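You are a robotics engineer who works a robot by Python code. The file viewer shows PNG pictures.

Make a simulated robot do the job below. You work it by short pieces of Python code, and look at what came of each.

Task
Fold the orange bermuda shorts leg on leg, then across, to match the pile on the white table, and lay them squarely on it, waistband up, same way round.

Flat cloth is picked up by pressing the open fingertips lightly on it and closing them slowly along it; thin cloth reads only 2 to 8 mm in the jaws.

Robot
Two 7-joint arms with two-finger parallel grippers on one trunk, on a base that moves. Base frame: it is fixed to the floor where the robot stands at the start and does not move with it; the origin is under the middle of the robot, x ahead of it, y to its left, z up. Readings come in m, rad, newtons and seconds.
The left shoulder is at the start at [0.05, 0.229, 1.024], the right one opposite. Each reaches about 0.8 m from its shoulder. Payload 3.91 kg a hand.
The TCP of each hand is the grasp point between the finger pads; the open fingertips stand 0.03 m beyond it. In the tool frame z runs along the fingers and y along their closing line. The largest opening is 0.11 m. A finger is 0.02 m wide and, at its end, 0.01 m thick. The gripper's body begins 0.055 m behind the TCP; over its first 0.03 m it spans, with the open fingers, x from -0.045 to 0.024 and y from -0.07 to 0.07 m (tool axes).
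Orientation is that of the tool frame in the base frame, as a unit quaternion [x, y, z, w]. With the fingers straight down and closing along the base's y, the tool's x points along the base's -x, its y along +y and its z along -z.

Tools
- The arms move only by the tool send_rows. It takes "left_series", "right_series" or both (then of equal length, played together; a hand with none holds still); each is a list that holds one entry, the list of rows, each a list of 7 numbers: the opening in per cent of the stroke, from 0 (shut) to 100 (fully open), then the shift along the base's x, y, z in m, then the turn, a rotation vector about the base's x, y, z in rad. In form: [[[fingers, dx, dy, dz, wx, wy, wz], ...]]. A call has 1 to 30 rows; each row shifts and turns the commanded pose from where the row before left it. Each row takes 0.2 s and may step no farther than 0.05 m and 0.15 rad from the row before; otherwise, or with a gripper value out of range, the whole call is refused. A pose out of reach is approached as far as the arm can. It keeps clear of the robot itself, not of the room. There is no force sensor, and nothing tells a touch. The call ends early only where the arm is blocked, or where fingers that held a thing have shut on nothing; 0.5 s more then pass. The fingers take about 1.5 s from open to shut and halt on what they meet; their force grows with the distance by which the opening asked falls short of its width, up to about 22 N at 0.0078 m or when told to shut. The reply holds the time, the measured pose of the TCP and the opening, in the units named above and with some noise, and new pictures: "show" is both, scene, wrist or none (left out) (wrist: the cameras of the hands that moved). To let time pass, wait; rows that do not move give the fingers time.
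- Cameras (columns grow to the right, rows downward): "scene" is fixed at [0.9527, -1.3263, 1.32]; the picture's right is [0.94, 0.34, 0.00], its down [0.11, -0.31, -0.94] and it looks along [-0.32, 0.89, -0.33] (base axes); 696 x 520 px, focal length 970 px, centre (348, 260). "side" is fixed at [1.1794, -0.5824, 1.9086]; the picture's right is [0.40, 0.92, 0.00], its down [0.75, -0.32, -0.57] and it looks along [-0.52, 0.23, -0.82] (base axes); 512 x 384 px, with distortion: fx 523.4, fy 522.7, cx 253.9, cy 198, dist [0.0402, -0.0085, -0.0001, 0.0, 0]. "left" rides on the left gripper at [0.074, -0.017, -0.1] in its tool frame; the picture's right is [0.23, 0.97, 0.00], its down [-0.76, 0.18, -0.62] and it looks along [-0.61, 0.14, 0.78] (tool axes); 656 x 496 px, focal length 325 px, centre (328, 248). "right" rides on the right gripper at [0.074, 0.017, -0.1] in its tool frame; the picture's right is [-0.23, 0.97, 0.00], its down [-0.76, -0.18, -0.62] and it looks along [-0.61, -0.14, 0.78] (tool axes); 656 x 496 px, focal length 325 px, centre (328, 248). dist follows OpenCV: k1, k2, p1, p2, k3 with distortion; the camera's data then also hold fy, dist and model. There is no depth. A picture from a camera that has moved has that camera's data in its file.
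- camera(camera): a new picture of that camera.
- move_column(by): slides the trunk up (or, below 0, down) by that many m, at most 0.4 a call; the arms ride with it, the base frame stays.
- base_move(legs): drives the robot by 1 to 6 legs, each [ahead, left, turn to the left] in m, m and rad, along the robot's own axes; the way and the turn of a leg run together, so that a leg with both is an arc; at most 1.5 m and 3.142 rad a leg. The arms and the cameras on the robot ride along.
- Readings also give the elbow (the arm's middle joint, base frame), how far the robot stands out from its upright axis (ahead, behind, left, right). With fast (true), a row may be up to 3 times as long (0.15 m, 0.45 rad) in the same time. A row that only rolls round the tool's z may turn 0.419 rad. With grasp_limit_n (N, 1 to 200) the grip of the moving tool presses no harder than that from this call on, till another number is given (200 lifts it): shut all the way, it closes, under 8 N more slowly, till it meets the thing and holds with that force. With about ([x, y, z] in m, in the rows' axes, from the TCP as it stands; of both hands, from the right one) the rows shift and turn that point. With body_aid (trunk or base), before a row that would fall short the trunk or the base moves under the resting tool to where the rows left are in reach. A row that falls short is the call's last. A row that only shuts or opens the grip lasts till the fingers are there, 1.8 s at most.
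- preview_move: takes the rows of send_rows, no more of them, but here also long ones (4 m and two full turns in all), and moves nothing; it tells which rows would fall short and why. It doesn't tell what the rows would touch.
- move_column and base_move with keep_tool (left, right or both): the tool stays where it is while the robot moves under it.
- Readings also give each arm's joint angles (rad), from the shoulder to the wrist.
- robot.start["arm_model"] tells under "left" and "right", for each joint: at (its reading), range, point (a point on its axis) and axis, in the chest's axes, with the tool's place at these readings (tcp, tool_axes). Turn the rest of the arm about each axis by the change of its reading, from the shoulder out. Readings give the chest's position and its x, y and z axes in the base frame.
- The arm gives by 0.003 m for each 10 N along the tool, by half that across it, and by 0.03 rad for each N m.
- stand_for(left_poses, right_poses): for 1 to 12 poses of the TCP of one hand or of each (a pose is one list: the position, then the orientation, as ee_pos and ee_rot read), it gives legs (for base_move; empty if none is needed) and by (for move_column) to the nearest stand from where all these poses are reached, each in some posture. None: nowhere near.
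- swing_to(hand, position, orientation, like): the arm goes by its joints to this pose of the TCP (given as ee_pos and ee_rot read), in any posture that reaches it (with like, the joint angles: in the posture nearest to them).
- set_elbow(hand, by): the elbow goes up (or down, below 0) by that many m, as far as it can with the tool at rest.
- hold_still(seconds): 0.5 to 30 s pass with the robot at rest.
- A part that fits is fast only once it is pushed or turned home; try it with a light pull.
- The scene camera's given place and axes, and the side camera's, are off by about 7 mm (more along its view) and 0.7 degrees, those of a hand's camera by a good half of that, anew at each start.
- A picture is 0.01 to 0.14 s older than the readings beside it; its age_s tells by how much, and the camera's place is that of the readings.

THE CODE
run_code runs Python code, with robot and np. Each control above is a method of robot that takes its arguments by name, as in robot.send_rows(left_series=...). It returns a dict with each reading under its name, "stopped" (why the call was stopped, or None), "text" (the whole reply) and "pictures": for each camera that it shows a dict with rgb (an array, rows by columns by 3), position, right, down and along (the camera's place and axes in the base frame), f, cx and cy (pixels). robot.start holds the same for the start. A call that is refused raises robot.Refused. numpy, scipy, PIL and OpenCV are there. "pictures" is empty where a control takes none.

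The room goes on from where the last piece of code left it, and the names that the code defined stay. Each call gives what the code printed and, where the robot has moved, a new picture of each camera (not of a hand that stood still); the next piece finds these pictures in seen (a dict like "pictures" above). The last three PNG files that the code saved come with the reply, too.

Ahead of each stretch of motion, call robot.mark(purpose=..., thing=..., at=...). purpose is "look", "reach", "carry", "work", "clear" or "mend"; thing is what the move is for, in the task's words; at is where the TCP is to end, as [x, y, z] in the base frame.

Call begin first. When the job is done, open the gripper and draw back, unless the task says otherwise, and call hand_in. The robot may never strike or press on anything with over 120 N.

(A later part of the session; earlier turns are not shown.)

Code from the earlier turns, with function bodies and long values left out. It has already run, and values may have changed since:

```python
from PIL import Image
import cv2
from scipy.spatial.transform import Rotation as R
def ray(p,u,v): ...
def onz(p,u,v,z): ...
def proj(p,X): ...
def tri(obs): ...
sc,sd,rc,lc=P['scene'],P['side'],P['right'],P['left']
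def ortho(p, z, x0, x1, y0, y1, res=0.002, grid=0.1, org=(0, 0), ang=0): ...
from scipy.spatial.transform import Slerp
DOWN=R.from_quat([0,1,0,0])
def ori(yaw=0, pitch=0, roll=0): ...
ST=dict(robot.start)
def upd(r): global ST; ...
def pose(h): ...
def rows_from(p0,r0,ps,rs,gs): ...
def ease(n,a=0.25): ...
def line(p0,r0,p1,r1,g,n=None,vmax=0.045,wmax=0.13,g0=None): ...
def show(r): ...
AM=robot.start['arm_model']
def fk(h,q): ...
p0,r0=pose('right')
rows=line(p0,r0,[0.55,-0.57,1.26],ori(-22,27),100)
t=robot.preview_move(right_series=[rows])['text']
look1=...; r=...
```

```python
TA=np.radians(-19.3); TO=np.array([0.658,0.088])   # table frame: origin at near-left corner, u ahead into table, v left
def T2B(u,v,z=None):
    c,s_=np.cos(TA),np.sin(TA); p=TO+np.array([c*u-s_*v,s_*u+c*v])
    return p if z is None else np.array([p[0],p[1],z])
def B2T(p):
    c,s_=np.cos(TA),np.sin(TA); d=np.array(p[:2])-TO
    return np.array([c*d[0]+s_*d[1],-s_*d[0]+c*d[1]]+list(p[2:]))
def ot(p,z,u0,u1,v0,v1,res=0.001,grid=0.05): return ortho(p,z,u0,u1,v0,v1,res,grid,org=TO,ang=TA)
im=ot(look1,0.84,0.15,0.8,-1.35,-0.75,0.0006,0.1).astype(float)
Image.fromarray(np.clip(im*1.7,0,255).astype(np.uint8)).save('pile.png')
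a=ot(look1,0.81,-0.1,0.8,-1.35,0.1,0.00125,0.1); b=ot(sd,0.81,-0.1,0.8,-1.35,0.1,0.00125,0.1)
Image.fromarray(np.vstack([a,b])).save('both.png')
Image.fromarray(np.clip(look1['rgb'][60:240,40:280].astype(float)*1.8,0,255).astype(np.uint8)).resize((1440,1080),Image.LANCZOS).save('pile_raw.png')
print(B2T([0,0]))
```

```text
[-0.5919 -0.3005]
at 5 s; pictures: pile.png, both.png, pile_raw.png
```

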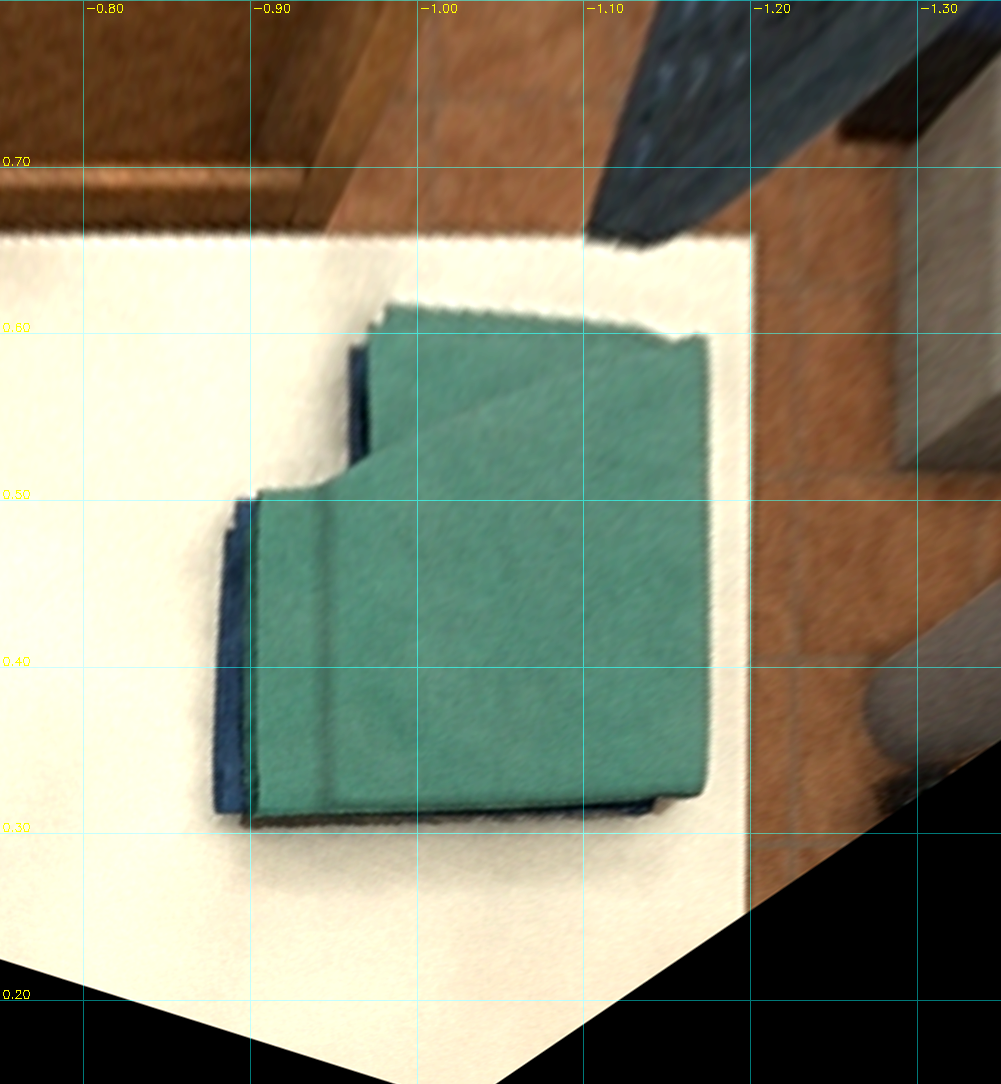

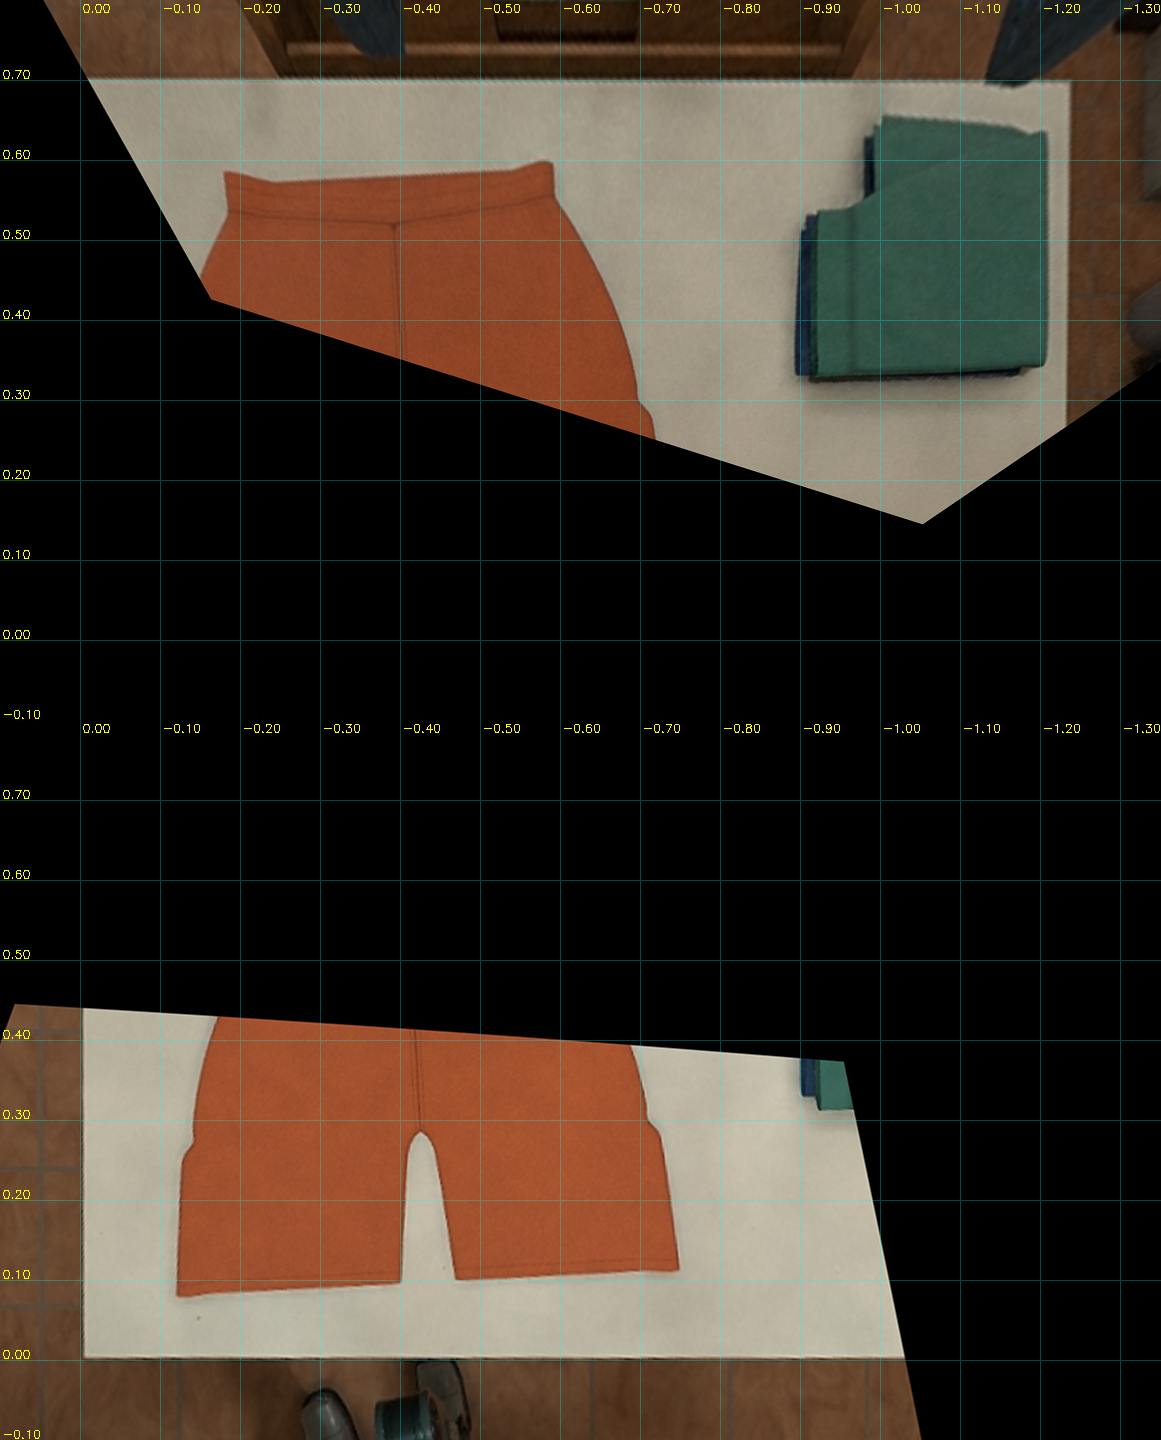

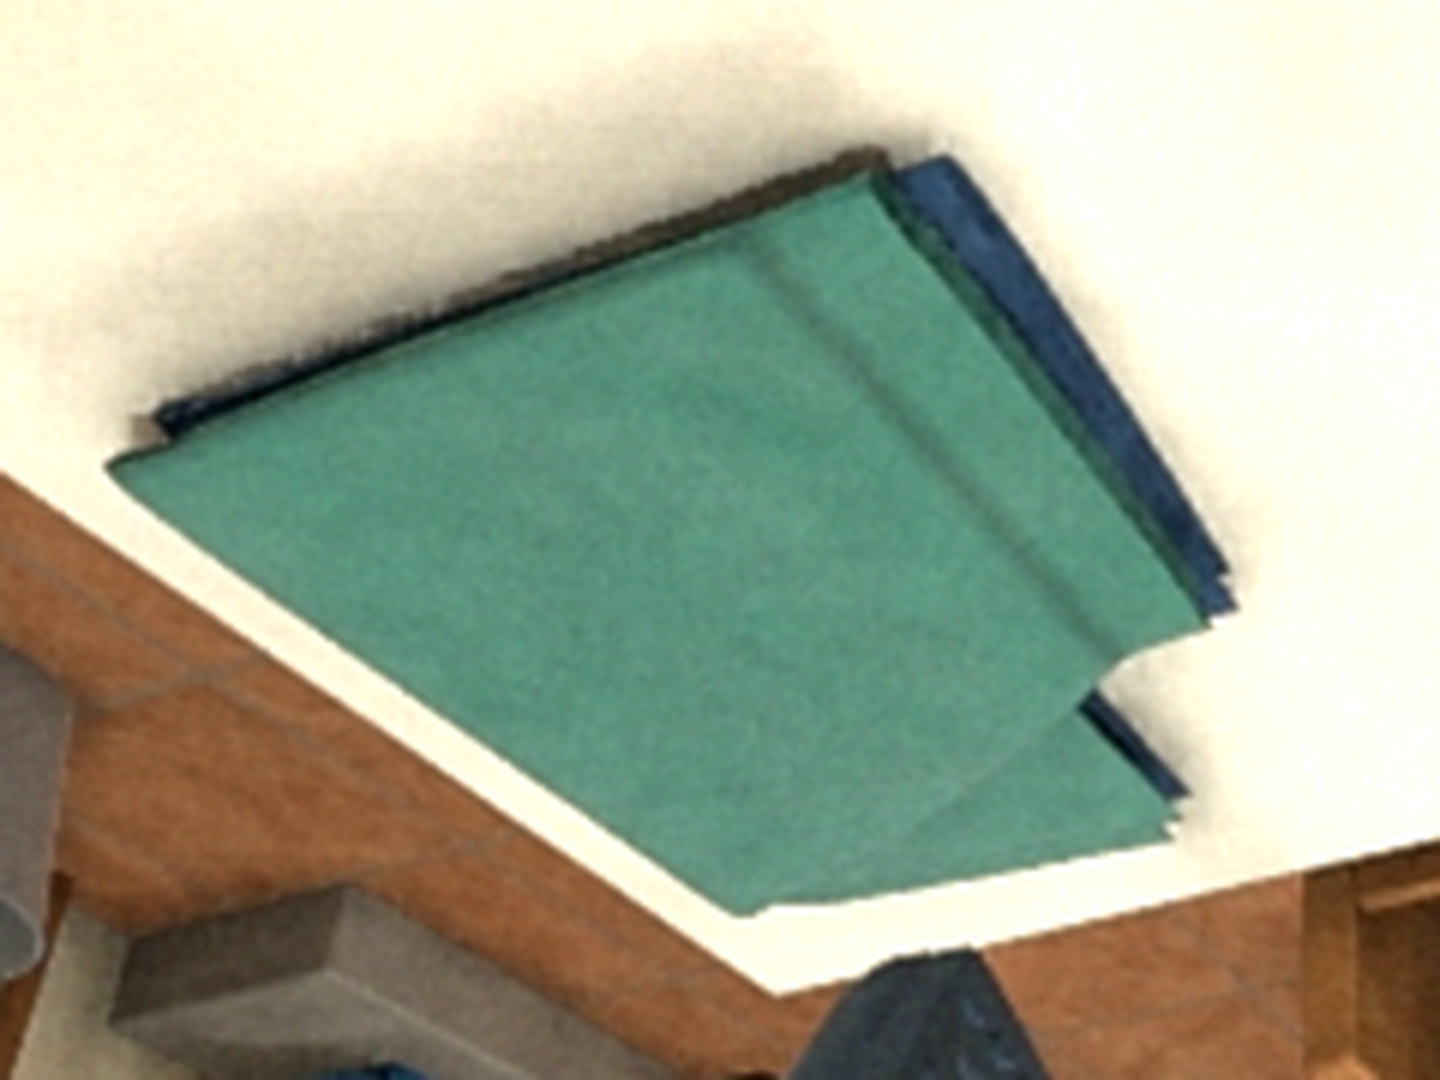

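```python
S1={k:v for k,v in seen.items()}
print(list(S1))
sc1=robot.camera(camera='scene')['pictures']['scene']; sd1=robot.camera(camera='side')['pictures']['side']
im=np.clip(sc1['rgb'][0:480,0:300].astype(float)*1.8,0,255).astype(np.uint8)
im=np.array(Image.fromarray(im).resize((900,1440),Image.LANCZOS))
def pl(im,p,A,B,col,s=3,off=(0,0)):
    uv,_=proj(p,np.linspace(A,B,20)); uv=((uv-off+0.5)*s).astype(int)
    cv2.polylines(im,[uv.reshape(-1,1,2)],False,col,1)
    return uv
for x in (0,0.1,0.2,0.3):
    uv=pl(im,sc1,[x,0,0.3],[x,0,1.2],(255,255,0)); cv2.putText(im,str(x),tuple(int(a) for a in uv[10]),0,0.6,(255,255,0),2)
for z in np.arange(0.4,1.21,0.1):
    uv=pl(im,sc1,[-0.1,0,z],[0.35,0,z],(0,255,255)); cv2.putText(im,f'{z:.1f}',tuple(int(a) for a in uv[-1]),0,0.6,(0,255,255),2)
Image.fromarray(im).save('body.png')
Image.fromarray(np.clip(sd1['rgb'][0:230,170:370].astype(float)*1.8,0,255).astype(np.uint8)).resize((1000,1150),Image.LANCZOS).save('body2.png')
a=ot(look1,0.0,-0.5,3.5,-3.5,1.5,0.005,0.5);b=ot(S1['left'] if 'left' in S1 else lc,0.0,-1,3.0,-2.5,2.5,0.005,0.5)
Image.fromarray(np.clip(np.vstack([a.astype(float)*1.6,b]),0,255).astype(np.uint8)).save('floor.png')
```

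```text
['scene', 'right', 'left', 'side']
at 5 s; pictures: body.png, body2.png, floor.png
```

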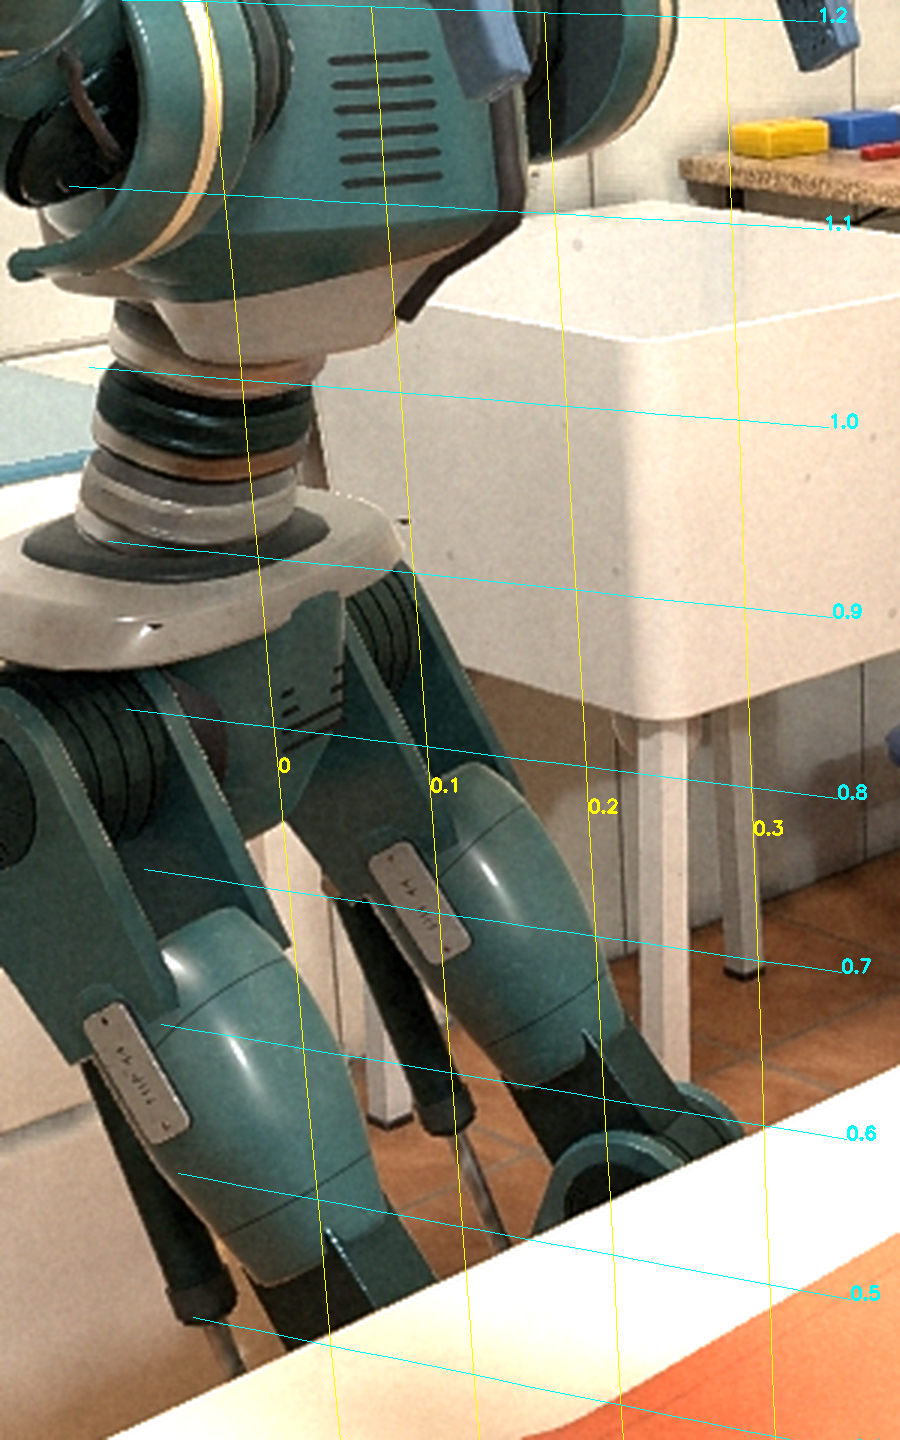

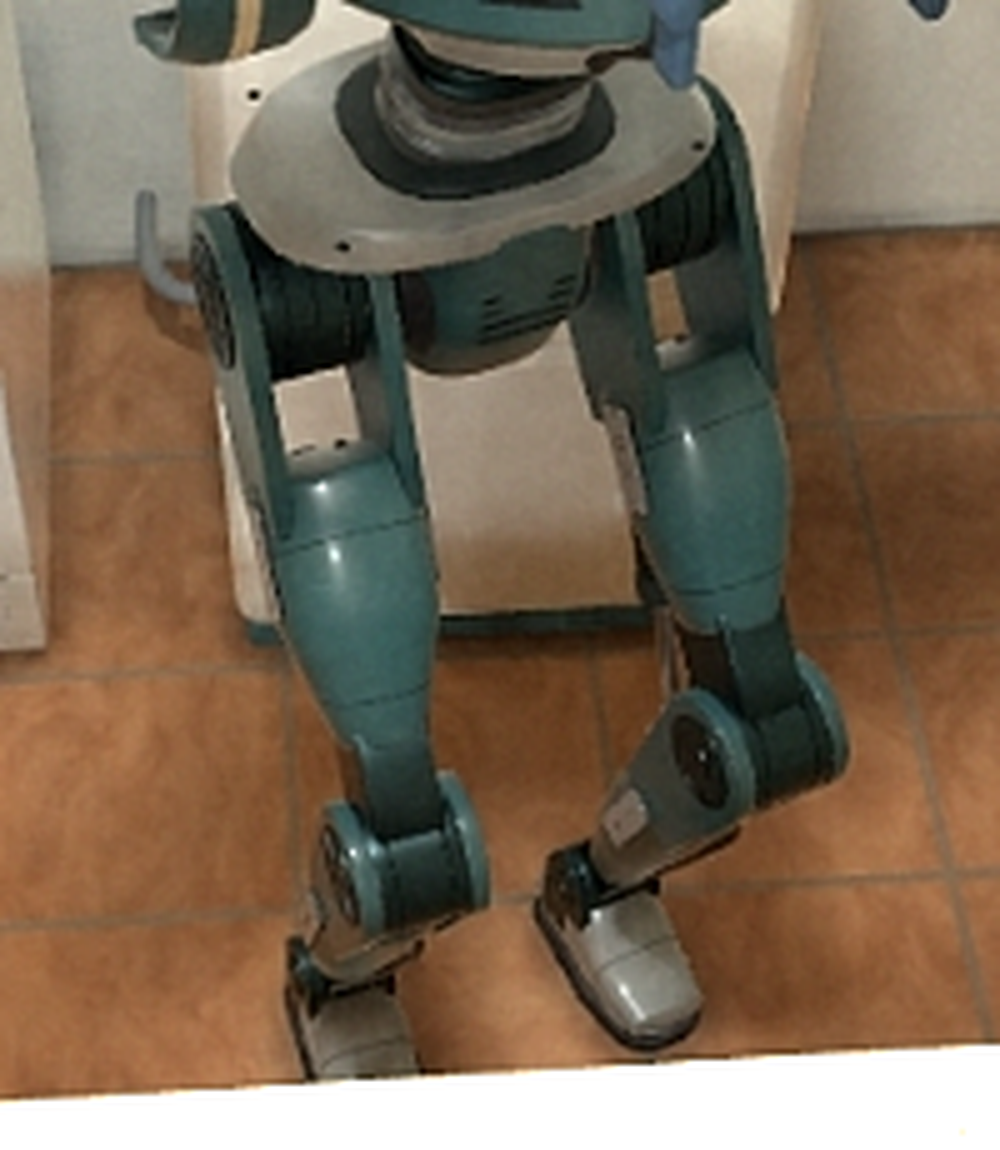

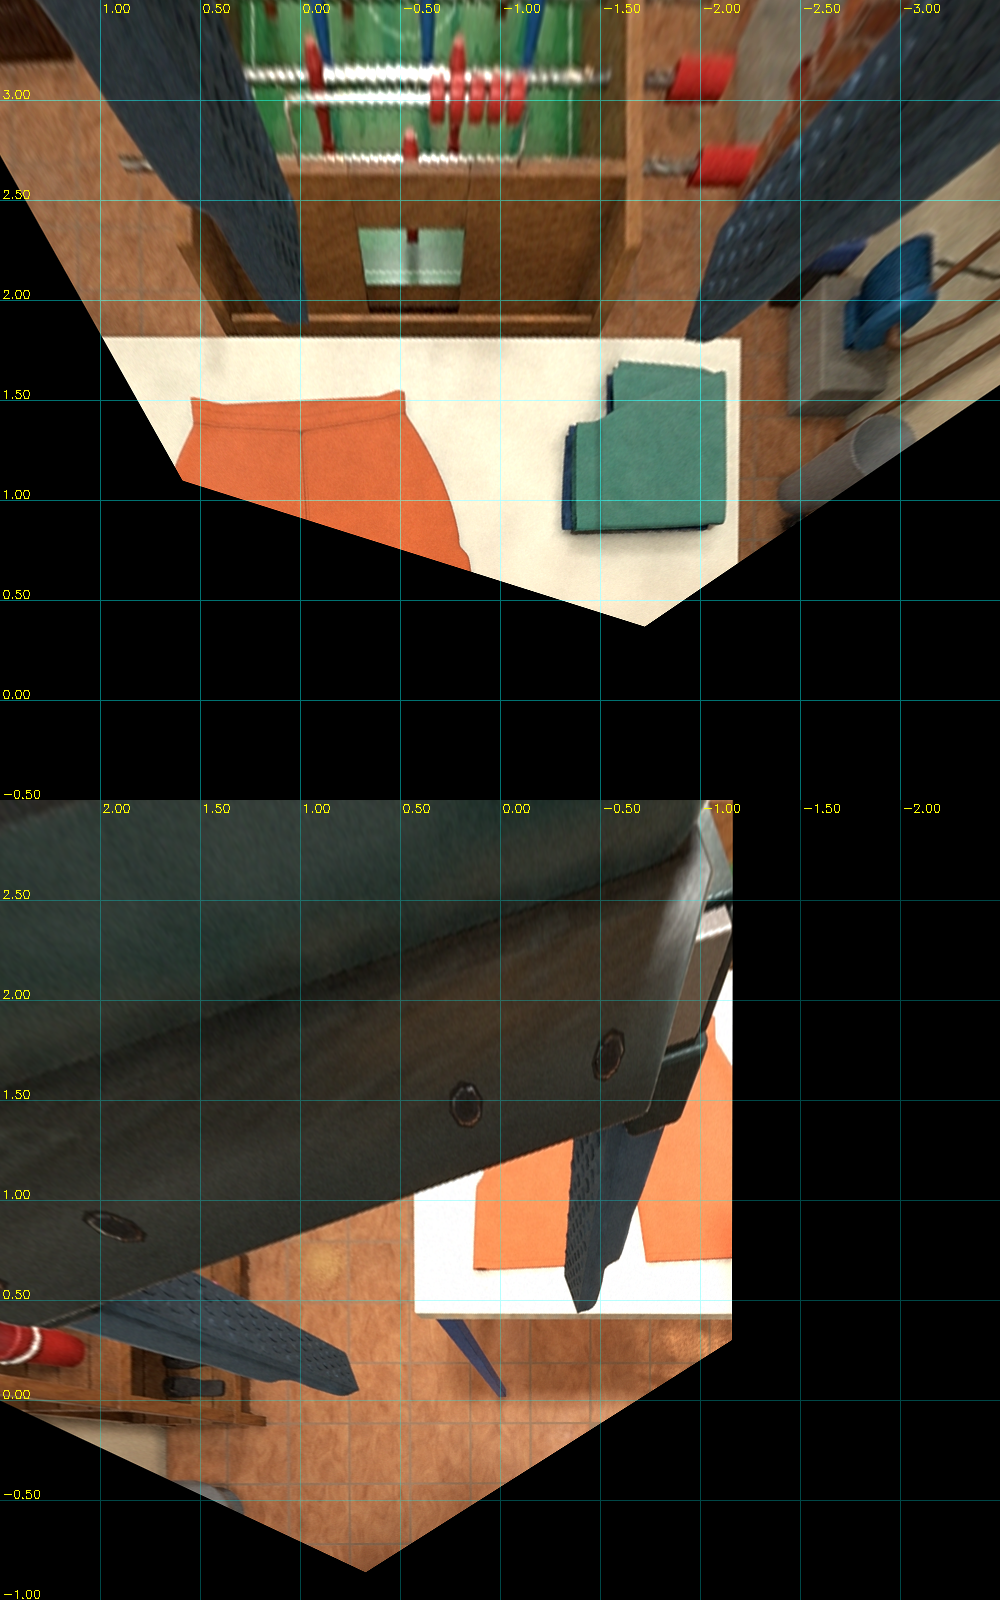

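```python
TD=np.degrees(TA)
def ps(u,v,z,yaw=0,pitch=0,roll=0): return [float(x) for x in T2B(u,v,z)]+[float(x) for x in ori(TD+yaw,pitch,roll).as_quat()]
def standq(**kw):
    r=robot.stand_for(**kw)
    print({k:v for k,v in r.items() if k in('legs','by')}, r['text'][:300].replace('\n',' | '))
    legs=r.get('legs')
    if legs:
        x,y,h=ST['robot x, y, heading']
        for a,l,t in legs:
            x,y,h=x+a*np.cos(h)-l*np.sin(h),y+a*np.sin(h)+l*np.cos(h),h+t
        print('   -> table frame',B2T([x,y]),np.degrees(h)-TD)
standq(left_poses=[ps(0.57,-0.58,0.84,0,20)],right_poses=[ps(0.13,-0.74,0.84)])
standq(left_poses=[ps(0.57,-0.58,0.84,0,0)],right_poses=[ps(0.13,-0.74,0.84)])
standq(left_poses=[ps(0.57,-0.2,0.84,0,0)],right_poses=[ps(0.57,-0.4,0.84)])
standq(left_poses=[ps(0.57,-0.58,0.84,0,30),ps(0.57,-0.19,0.84,0,30)],right_poses=[ps(0.13,-0.74,0.84),ps(0.1,-0.13,0.84)])
```

```text
{'legs': [[0.225, -0.45, 0.0], [0.0, 0.0, -1.047]], 'by': -0.1} legs: [[0.225, -0.45, 0.0], [0.0, 0.0, -1.047]] | by: -0.1
   -> table frame [-0.2287 -0.6528] -40.80327270922335
{'legs': None, 'by': None} legs: None | by: None
{'legs': None, 'by': None} legs: None | by: None
{'legs': None, 'by': None} legs: None | by: None
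at 5 s; pictures: scene, side
```

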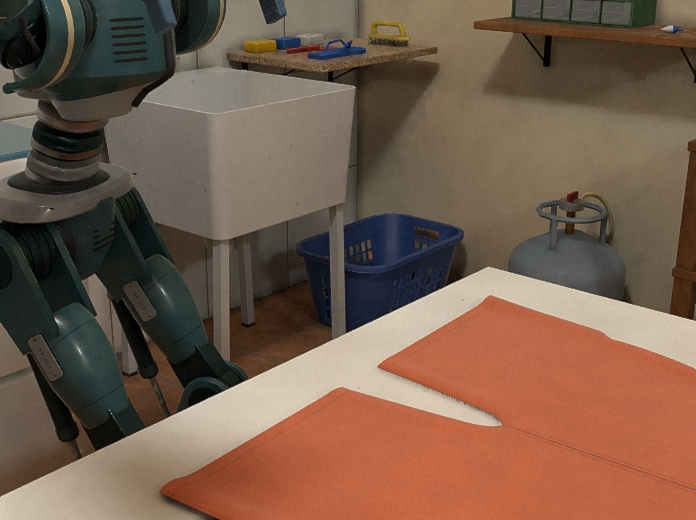

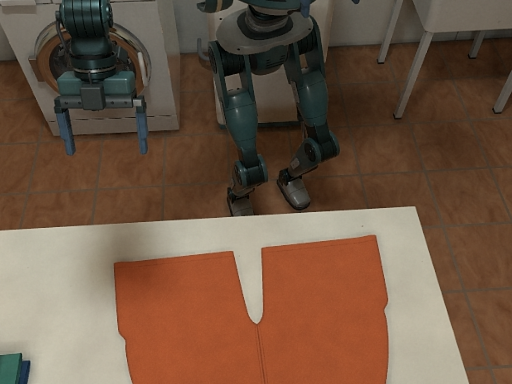

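```python
import time
for u in (0.3,0.4,0.45,0.5,0.55,0.6):
    t0=time.time(); print('two hands',u)
    standq(left_poses=[ps(u,-0.3,0.84,0,0)],right_poses=[ps(u,-0.55,0.84)]); print(time.time()-t0)
for u in (0.5,0.55,0.6,0.65):
    t0=time.time(); print('left',u)
    standq(left_poses=[ps(u,-0.55,0.84,0,0)]); print(time.time()-t0)
```

```text
two hands 0.3
{'legs': [[0.375, -0.225, 0.0], [0.0, 0.0, -0.262]], 'by': 0.0} legs: [[0.375, -0.225, 0.0], [0.0, 0.0, -0.262]] | by: 0.0
   -> table frame [-0.161 -0.391] 4.173914208546266
0.166029691696167
two hands 0.4
{'legs': [[0.375, -0.225, 0.0], [0.0, 0.0, -0.262]], 'by': -0.1} legs: [[0.375, -0.225, 0.0], [0.0, 0.0, -0.262]] | by: -0.1
   -> table frame [-0.161 -0.391] 4.173914208546266
0.1634669303894043
two hands 0.45
{'legs': None, 'by': None} legs: None | by: None
0.14879584312438965
two hands 0.5
{'legs': None, 'by': None} legs: None | by: None
0.14602160453796387
two hands 0.55
{'legs': None, 'by': None} legs: None | by: None
0.1849203109741211
two hands 0.6
{'legs': None, 'by': None} legs: None | by: None
0.15162348747253418
left 0.5
{'legs': [[0.225, -0.45, 0.0], [0.0, 0.0, -1.571]], 'by': -0.1} legs: [[0.225, -0.45, 0.0], [0.0, 0.0, -1.571]] | by: -0.1
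   -> table frame [-0.2287 -0.6528] -70.8262611740785
0.1725609302520752
left 0.55
{'legs': [[0.225, -0.45, 0.0], [0.0, 0.0, -1.571]], 'by': -0.1} legs: [[0.225, -0.45, 0.0], [0.0, 0.0, -1.571]] | by: -0.1
   -> table frame [-0.2287 -0.6528] -70.8262611740785
0.16329598426818848
left 0.6
{'legs': None, 'by': None} legs: None | by: None
0.15706968307495117
left 0.65
{'legs': None, 'by': None} legs: None | by: None
0.15084052085876465
at 5 s; pictures: scene, side
```

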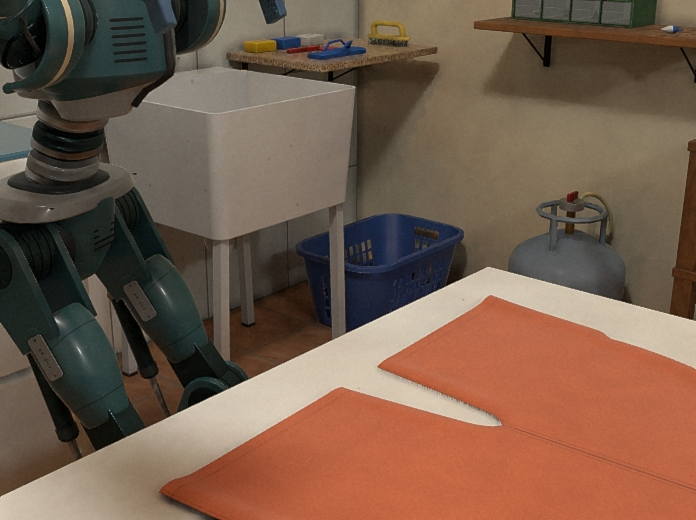

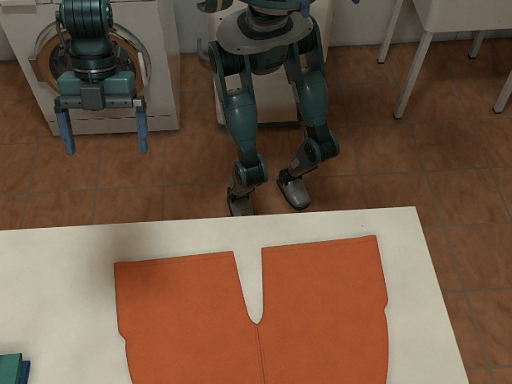

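```python
def standr(**kw):
    r=robot.stand_for(**kw); legs=r.get('legs')
    if not legs: return None
    x,y,h=ST['robot x, y, heading']
    for a,l,t in legs:
        x,y,h=x+a*np.cos(h)-l*np.sin(h),y+a*np.sin(h)+l*np.cos(h),h+t
    return (legs[0][0],legs[0][1],*np.round(B2T([x,y]),3),round(np.degrees(h)-TD),r['by'])
for v in (-0.1,-0.3,-0.45,-0.6,-0.8,-1.0,-1.15):
    for u in (0.3,0.4,0.45,0.5,0.58):
        print(u,v,standr(left_poses=[ps(u,v+0.11,0.86,0,30)],right_poses=[ps(u,v-0.11,0.86,0,30)]),'|',standr(left_poses=[ps(u+0.05,v,0.86,0,30)]))
```

```text
0.3 -0.1 (0.375, -0.15, np.float64(-0.186), np.float64(-0.32), 19, 0.0) | (0.375, -0.15, np.float64(-0.186), np.float64(-0.32), 19, -0.1)
0.4 -0.1 (0.375, -0.15, np.float64(-0.186), np.float64(-0.32), 19, -0.1) | (0.375, -0.15, np.float64(-0.186), np.float64(-0.32), -11, 0.0)
0.45 -0.1 (1.125, 0.225, np.float64(0.4), np.float64(0.28), 49, -0.1) | (0.375, -0.225, np.float64(-0.161), np.float64(-0.391), -11, -0.1)
0.5 -0.1 (0.975, 0.3, np.float64(0.233), np.float64(0.302), -41, 0.0) | (0.375, -0.225, np.float64(-0.161), np.float64(-0.391), -11, -0.1)
0.58 -0.1 (0.975, 0.3, np.float64(0.233), np.float64(0.302), -41, -0.1) | (0.975, 0.3, np.float64(0.233), np.float64(0.302), -71, 0.0)
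0.3 -0.3 (0.3, -0.225, np.float64(-0.232), np.float64(-0.416), 19, 0.0) | (0.375, -0.15, np.float64(-0.186), np.float64(-0.32), 4, 0.0)
0.4 -0.3 (0.375, -0.225, np.float64(-0.161), np.float64(-0.391), 4, 0.0) | (0.375, -0.225, np.float64(-0.161), np.float64(-0.391), -11, 0.0)
0.45 -0.3 (0.375, -0.225, np.float64(-0.161), np.float64(-0.391), 4, -0.1) | (0.375, -0.225, np.float64(-0.161), np.float64(-0.391), -11, -0.1)
0.5 -0.3 (0.375, -0.225, np.float64(-0.161), np.float64(-0.391), 4, -0.1) | (0.3, -0.3, np.float64(-0.207), np.float64(-0.487), -41, -0.1)
0.58 -0.3 None | (0.3, -0.3, np.float64(-0.207), np.float64(-0.487), -41, -0.1)
0.3 -0.45 (0.3, -0.3, np.float64(-0.207), np.float64(-0.487), 19, 0.0) | (0.3, -0.375, np.float64(-0.182), np.float64(-0.557), 19, -0.1)
0.4 -0.45 (0.375, -0.225, np.float64(-0.161), np.float64(-0.391), 4, -0.1) | (0.3, -0.375, np.float64(-0.182), np.float64(-0.557), -11, 0.0)
0.45 -0.45 (0.375, -0.225, np.float64(-0.161), np.float64(-0.391), 4, -0.1) | (0.3, -0.45, np.float64(-0.158), np.float64(-0.628), -11, -0.1)
0.5 -0.45 (0.375, -0.225, np.float64(-0.161), np.float64(-0.391), 4, -0.1) | (0.3, -0.3, np.float64(-0.207), np.float64(-0.487), -41, -0.1)
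0.58 -0.45 None | (0.3, -0.225, np.float64(-0.232), np.float64(-0.416), -71, -0.1)
0.3 -0.6 (0.3, -0.375, np.float64(-0.182), np.float64(-0.557), 19, 0.0) | (0.3, -0.45, np.float64(-0.158), np.float64(-0.628), 4, 0.0)
0.4 -0.6 (0.3, -0.375, np.float64(-0.182), np.float64(-0.557), 4, -0.1) | (0.3, -0.45, np.float64(-0.158), np.float64(-0.628), -11, 0.0)
0.45 -0.6 (0.3, -0.45, np.float64(-0.158), np.float64(-0.628), 4, -0.1) | (0.225, -0.45, np.float64(-0.229), np.float64(-0.653), -41, 0.0)
0.5 -0.6 (0.3, -0.45, np.float64(-0.158), np.float64(-0.628), 4, -0.1) | (0.225, -0.375, np.float64(-0.253), np.float64(-0.582), -71, -0.1)
0.58 -0.6 None | (0.225, -0.45, np.float64(-0.229), np.float64(-0.653), -71, -0.1)
0.3 -0.8 (0.225, -0.525, np.float64(-0.204), np.float64(-0.724), 19, -0.1) | (0.225, -0.6, np.float64(-0.179), np.float64(-0.794), 4, 0.0)
0.4 -0.8 (0.3, -0.45, np.float64(-0.158), np.float64(-0.628), -11, 0.0) | (0.225, -0.6, np.float64(-0.179), np.float64(-0.794), -11, -0.1)
0.45 -0.8 (0.225, -0.675, np.float64(-0.155), np.float64(-0.865), 4, -0.1) | (0.15, -0.6, np.float64(-0.25), np.float64(-0.819), -41, -0.1)
0.5 -0.8 (0.225, -0.675, np.float64(-0.155), np.float64(-0.865), 4, -0.1) | (0.225, -0.45, np.float64(-0.229), np.float64(-0.653), -71, -0.1)
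0.58 -0.8 None | (0.15, -0.675, np.float64(-0.226), np.float64(-0.89), -71, -0.1)
0.3 -1.0 (0.225, -0.6, np.float64(-0.179), np.float64(-0.794), 4, -0.1) | (0.15, -0.6, np.float64(-0.25), np.float64(-0.819), -41, 0.0)
0.4 -1.0 (0.225, -0.675, np.float64(-0.155), np.float64(-0.865), 4, -0.1) | (0.15, -0.675, np.float64(-0.226), np.float64(-0.89), -41, 0.0)
0.45 -1.0 (0.225, -0.675, np.float64(-0.155), np.float64(-0.865), 4, -0.1) | (0.15, -0.6, np.float64(-0.25), np.float64(-0.819), -71, -0.1)
0.5 -1.0 None | (0.15, -0.675, np.float64(-0.226), np.float64(-0.89), -71, -0.1)
0.58 -1.0 None | (0.15, -0.675, np.float64(-0.226), np.float64(-0.89), -71, -0.1)
0.3 -1.15 (0.075, -0.75, np.float64(-0.272), np.float64(-0.985), -11, -0.1) | (0.075, -0.75, np.float64(-0.272), np.float64(-0.985), -41, 0.0)
0.4 -1.15 (0.15, -0.675, np.float64(-0.226), np.float64(-0.89), -11, -0.1) | (0.15, -0.675, np.float64(-0.226), np.float64(-0.89), -71, 0.0)
0.45 -1.15 None | (0.075, -0.75, np.float64(-0.272), np.float64(-0.985), -71, -0.1)
0.5 -1.15 None | (0.15, -0.675, np.float64(-0.226), np.float64(-0.89), -71, -0.1)
0.58 -1.15 None | None
at 5 s; pictures: scene, side
```

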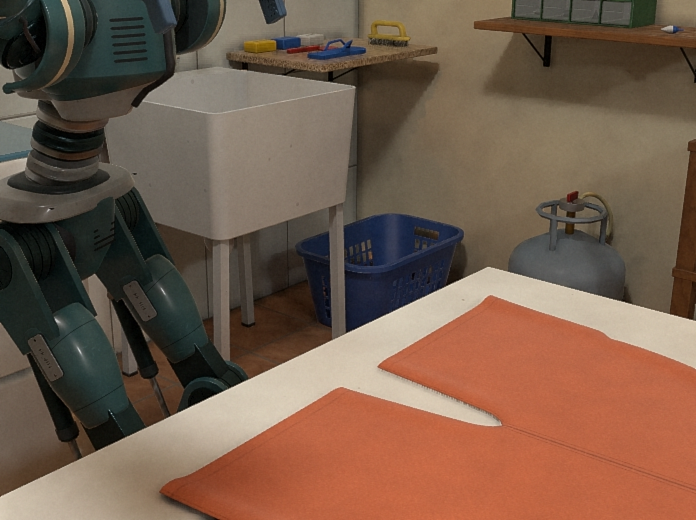

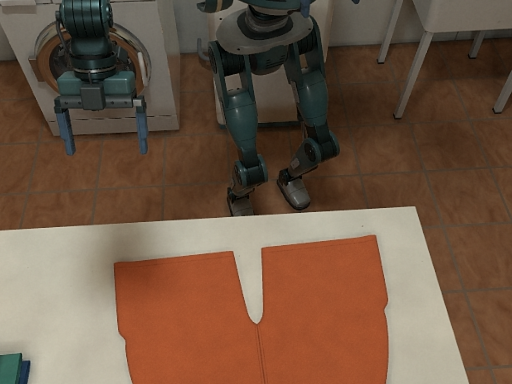

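```python
def avg(cam,n=6):
    ps_=[robot.camera(camera=cam)['pictures'][cam] for _ in range(n)]
    p=dict(ps_[-1]); p['rgb']=np.mean([q['rgb'].astype(float) for q in ps_],0).astype(np.uint8); return p
scA=avg('scene'); sdA=avg('side'); rcA=avg('right'); lcA=avg('left')
def crop(p,x0,y0,x1,y1,s,g=1.0):
    return np.array(Image.fromarray(np.clip(p['rgb'][y0:y1,x0:x1].astype(float)*g,0,255).astype(np.uint8)).resize((int((x1-x0)*s),int((y1-y0)*s)),Image.BICUBIC))
Image.fromarray(np.vstack([crop(scA,140,440,290,520,8),crop(scA,460,280,610,350,8)])).save('c1.png')
Image.fromarray(crop(rcA,260,0,656,160,3.5,1.5)).save('c2.png')
Image.fromarray(crop(sdA,90,220,410,384,4.5,1.3)).save('c3.png')
print(ST['t'])
```

```text
4.5
at 5 s; pictures: c1.png, c2.png, c3.png
```

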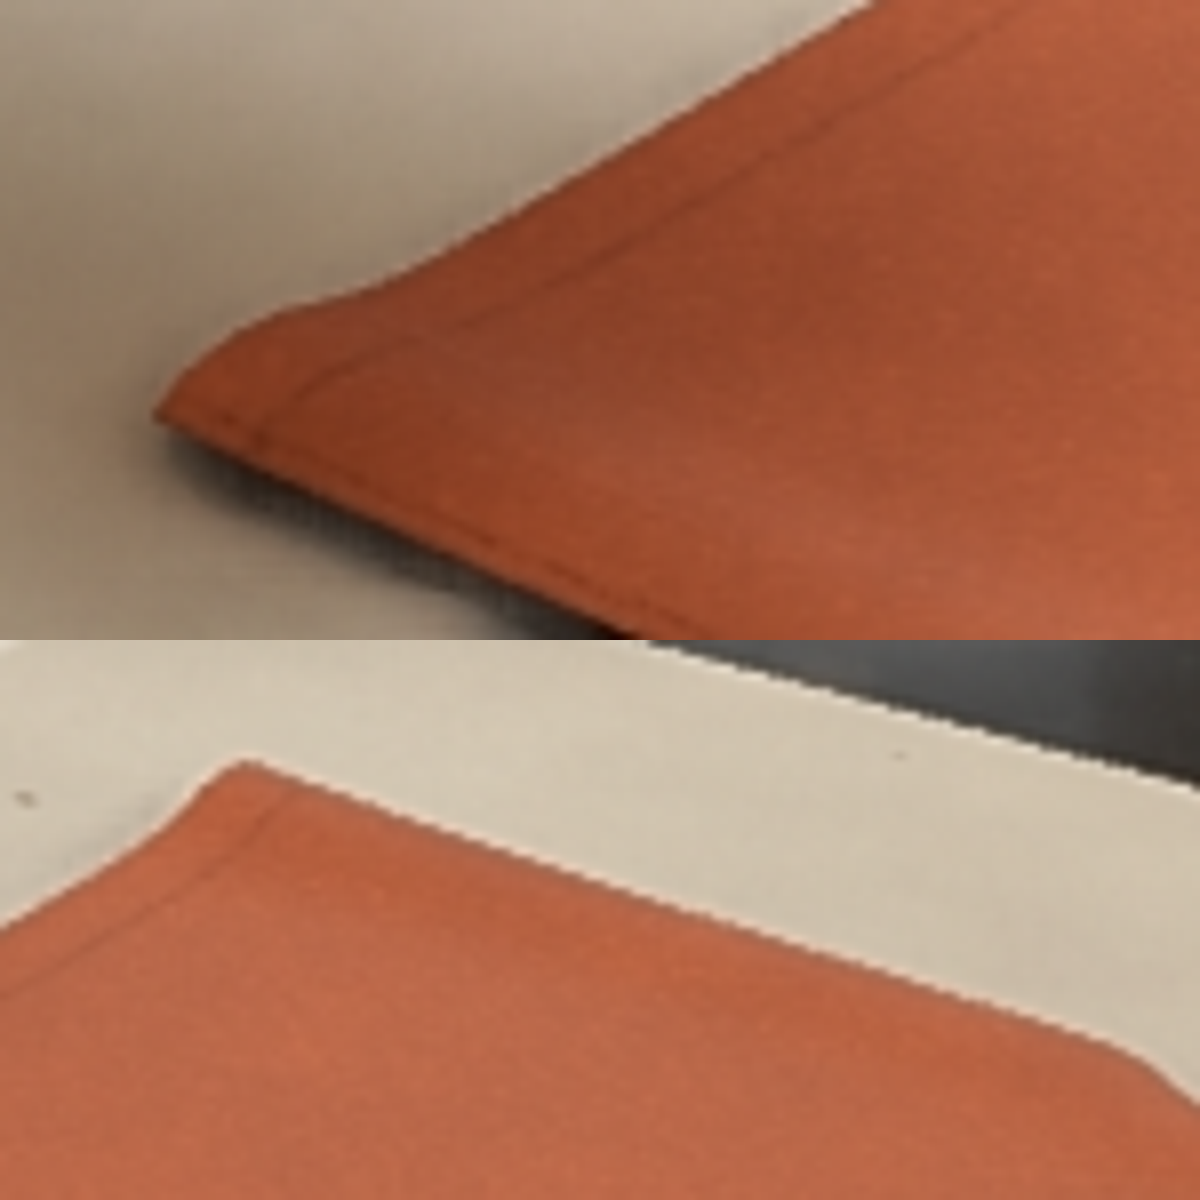

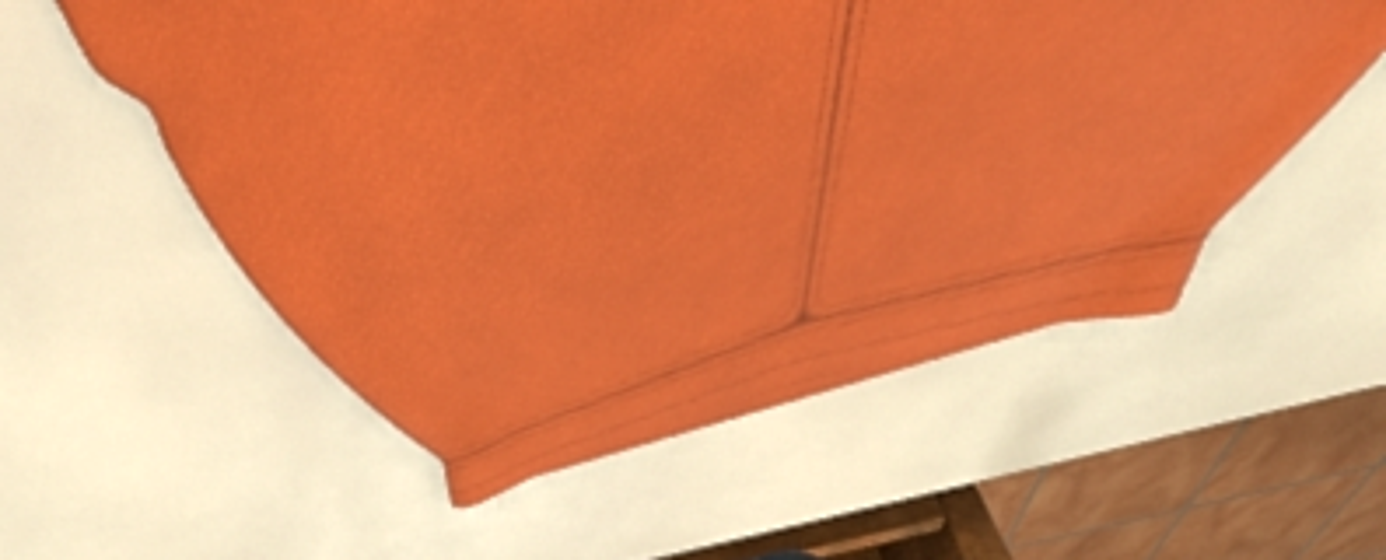

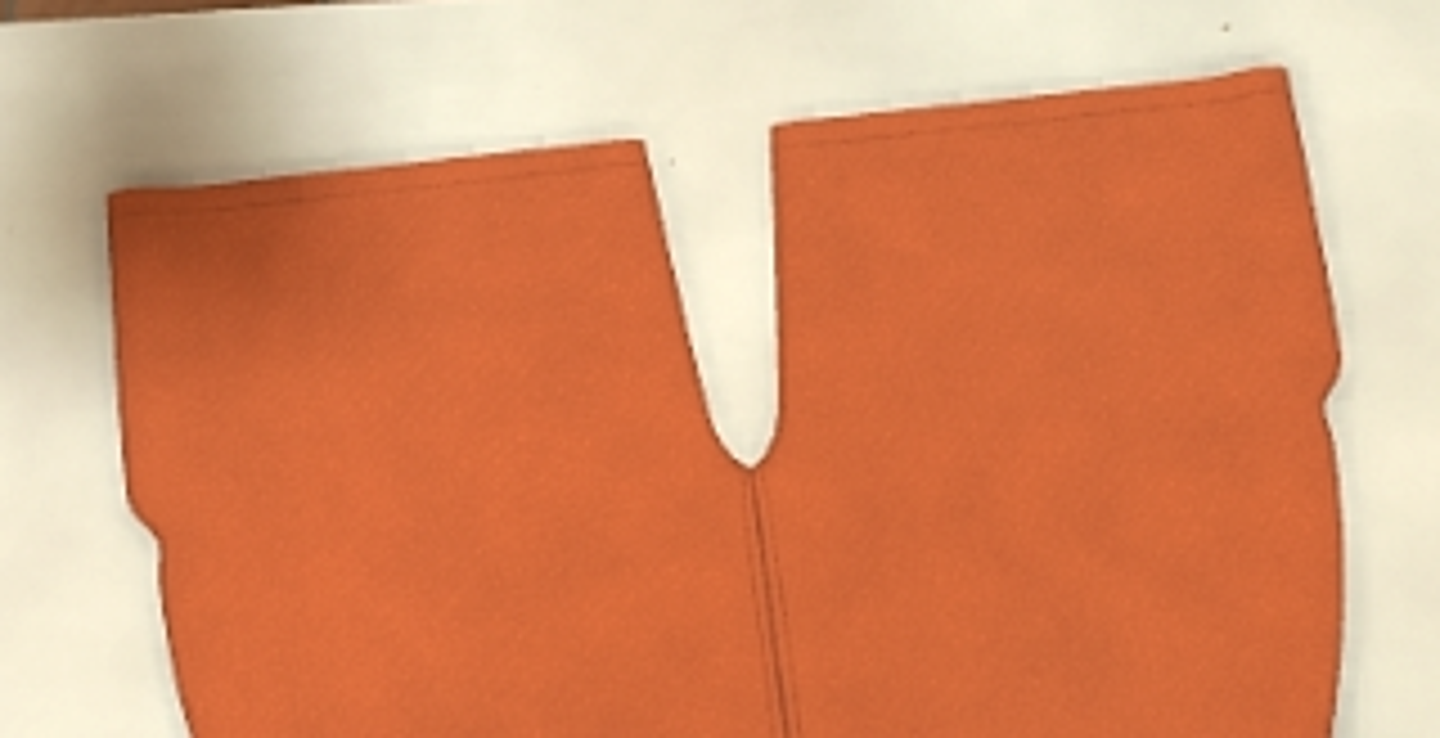

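```python
def gridcrop(p,x0,y0,x1,y1,s,g=1.0,step=10):
    im=np.ascontiguousarray(crop(p,x0,y0,x1,y1,s,g))
    for x in range((x0//step+1)*step,x1,step):
        cv2.line(im,(int((x-x0)*s),0),(int((x-x0)*s),8),(0,255,255),1); cv2.putText(im,str(x),(int((x-x0)*s)-10,20),0,0.35,(0,255,255),1)
    for y in range((y0//step+1)*step,y1,step):
        cv2.line(im,(0,int((y-y0)*s)),(8,int((y-y0)*s)),(0,255,255),1); cv2.putText(im,str(y),(10,int((y-y0)*s)+4),0,0.35,(0,255,255),1)
    return im
Image.fromarray(crop(lcA,0,90,380,320,4)).save('c1.png')
Image.fromarray(np.vstack([crop(rc,200,230,656,370,3,1.3),crop(lc,0,160,456,320,3)])).save('c2.png')
Image.fromarray(crop(scA,300,250,696,450,3.5)).save('c3.png')
```

```text
at 5 s; pictures: c1.png, c2.png, c3.png
```

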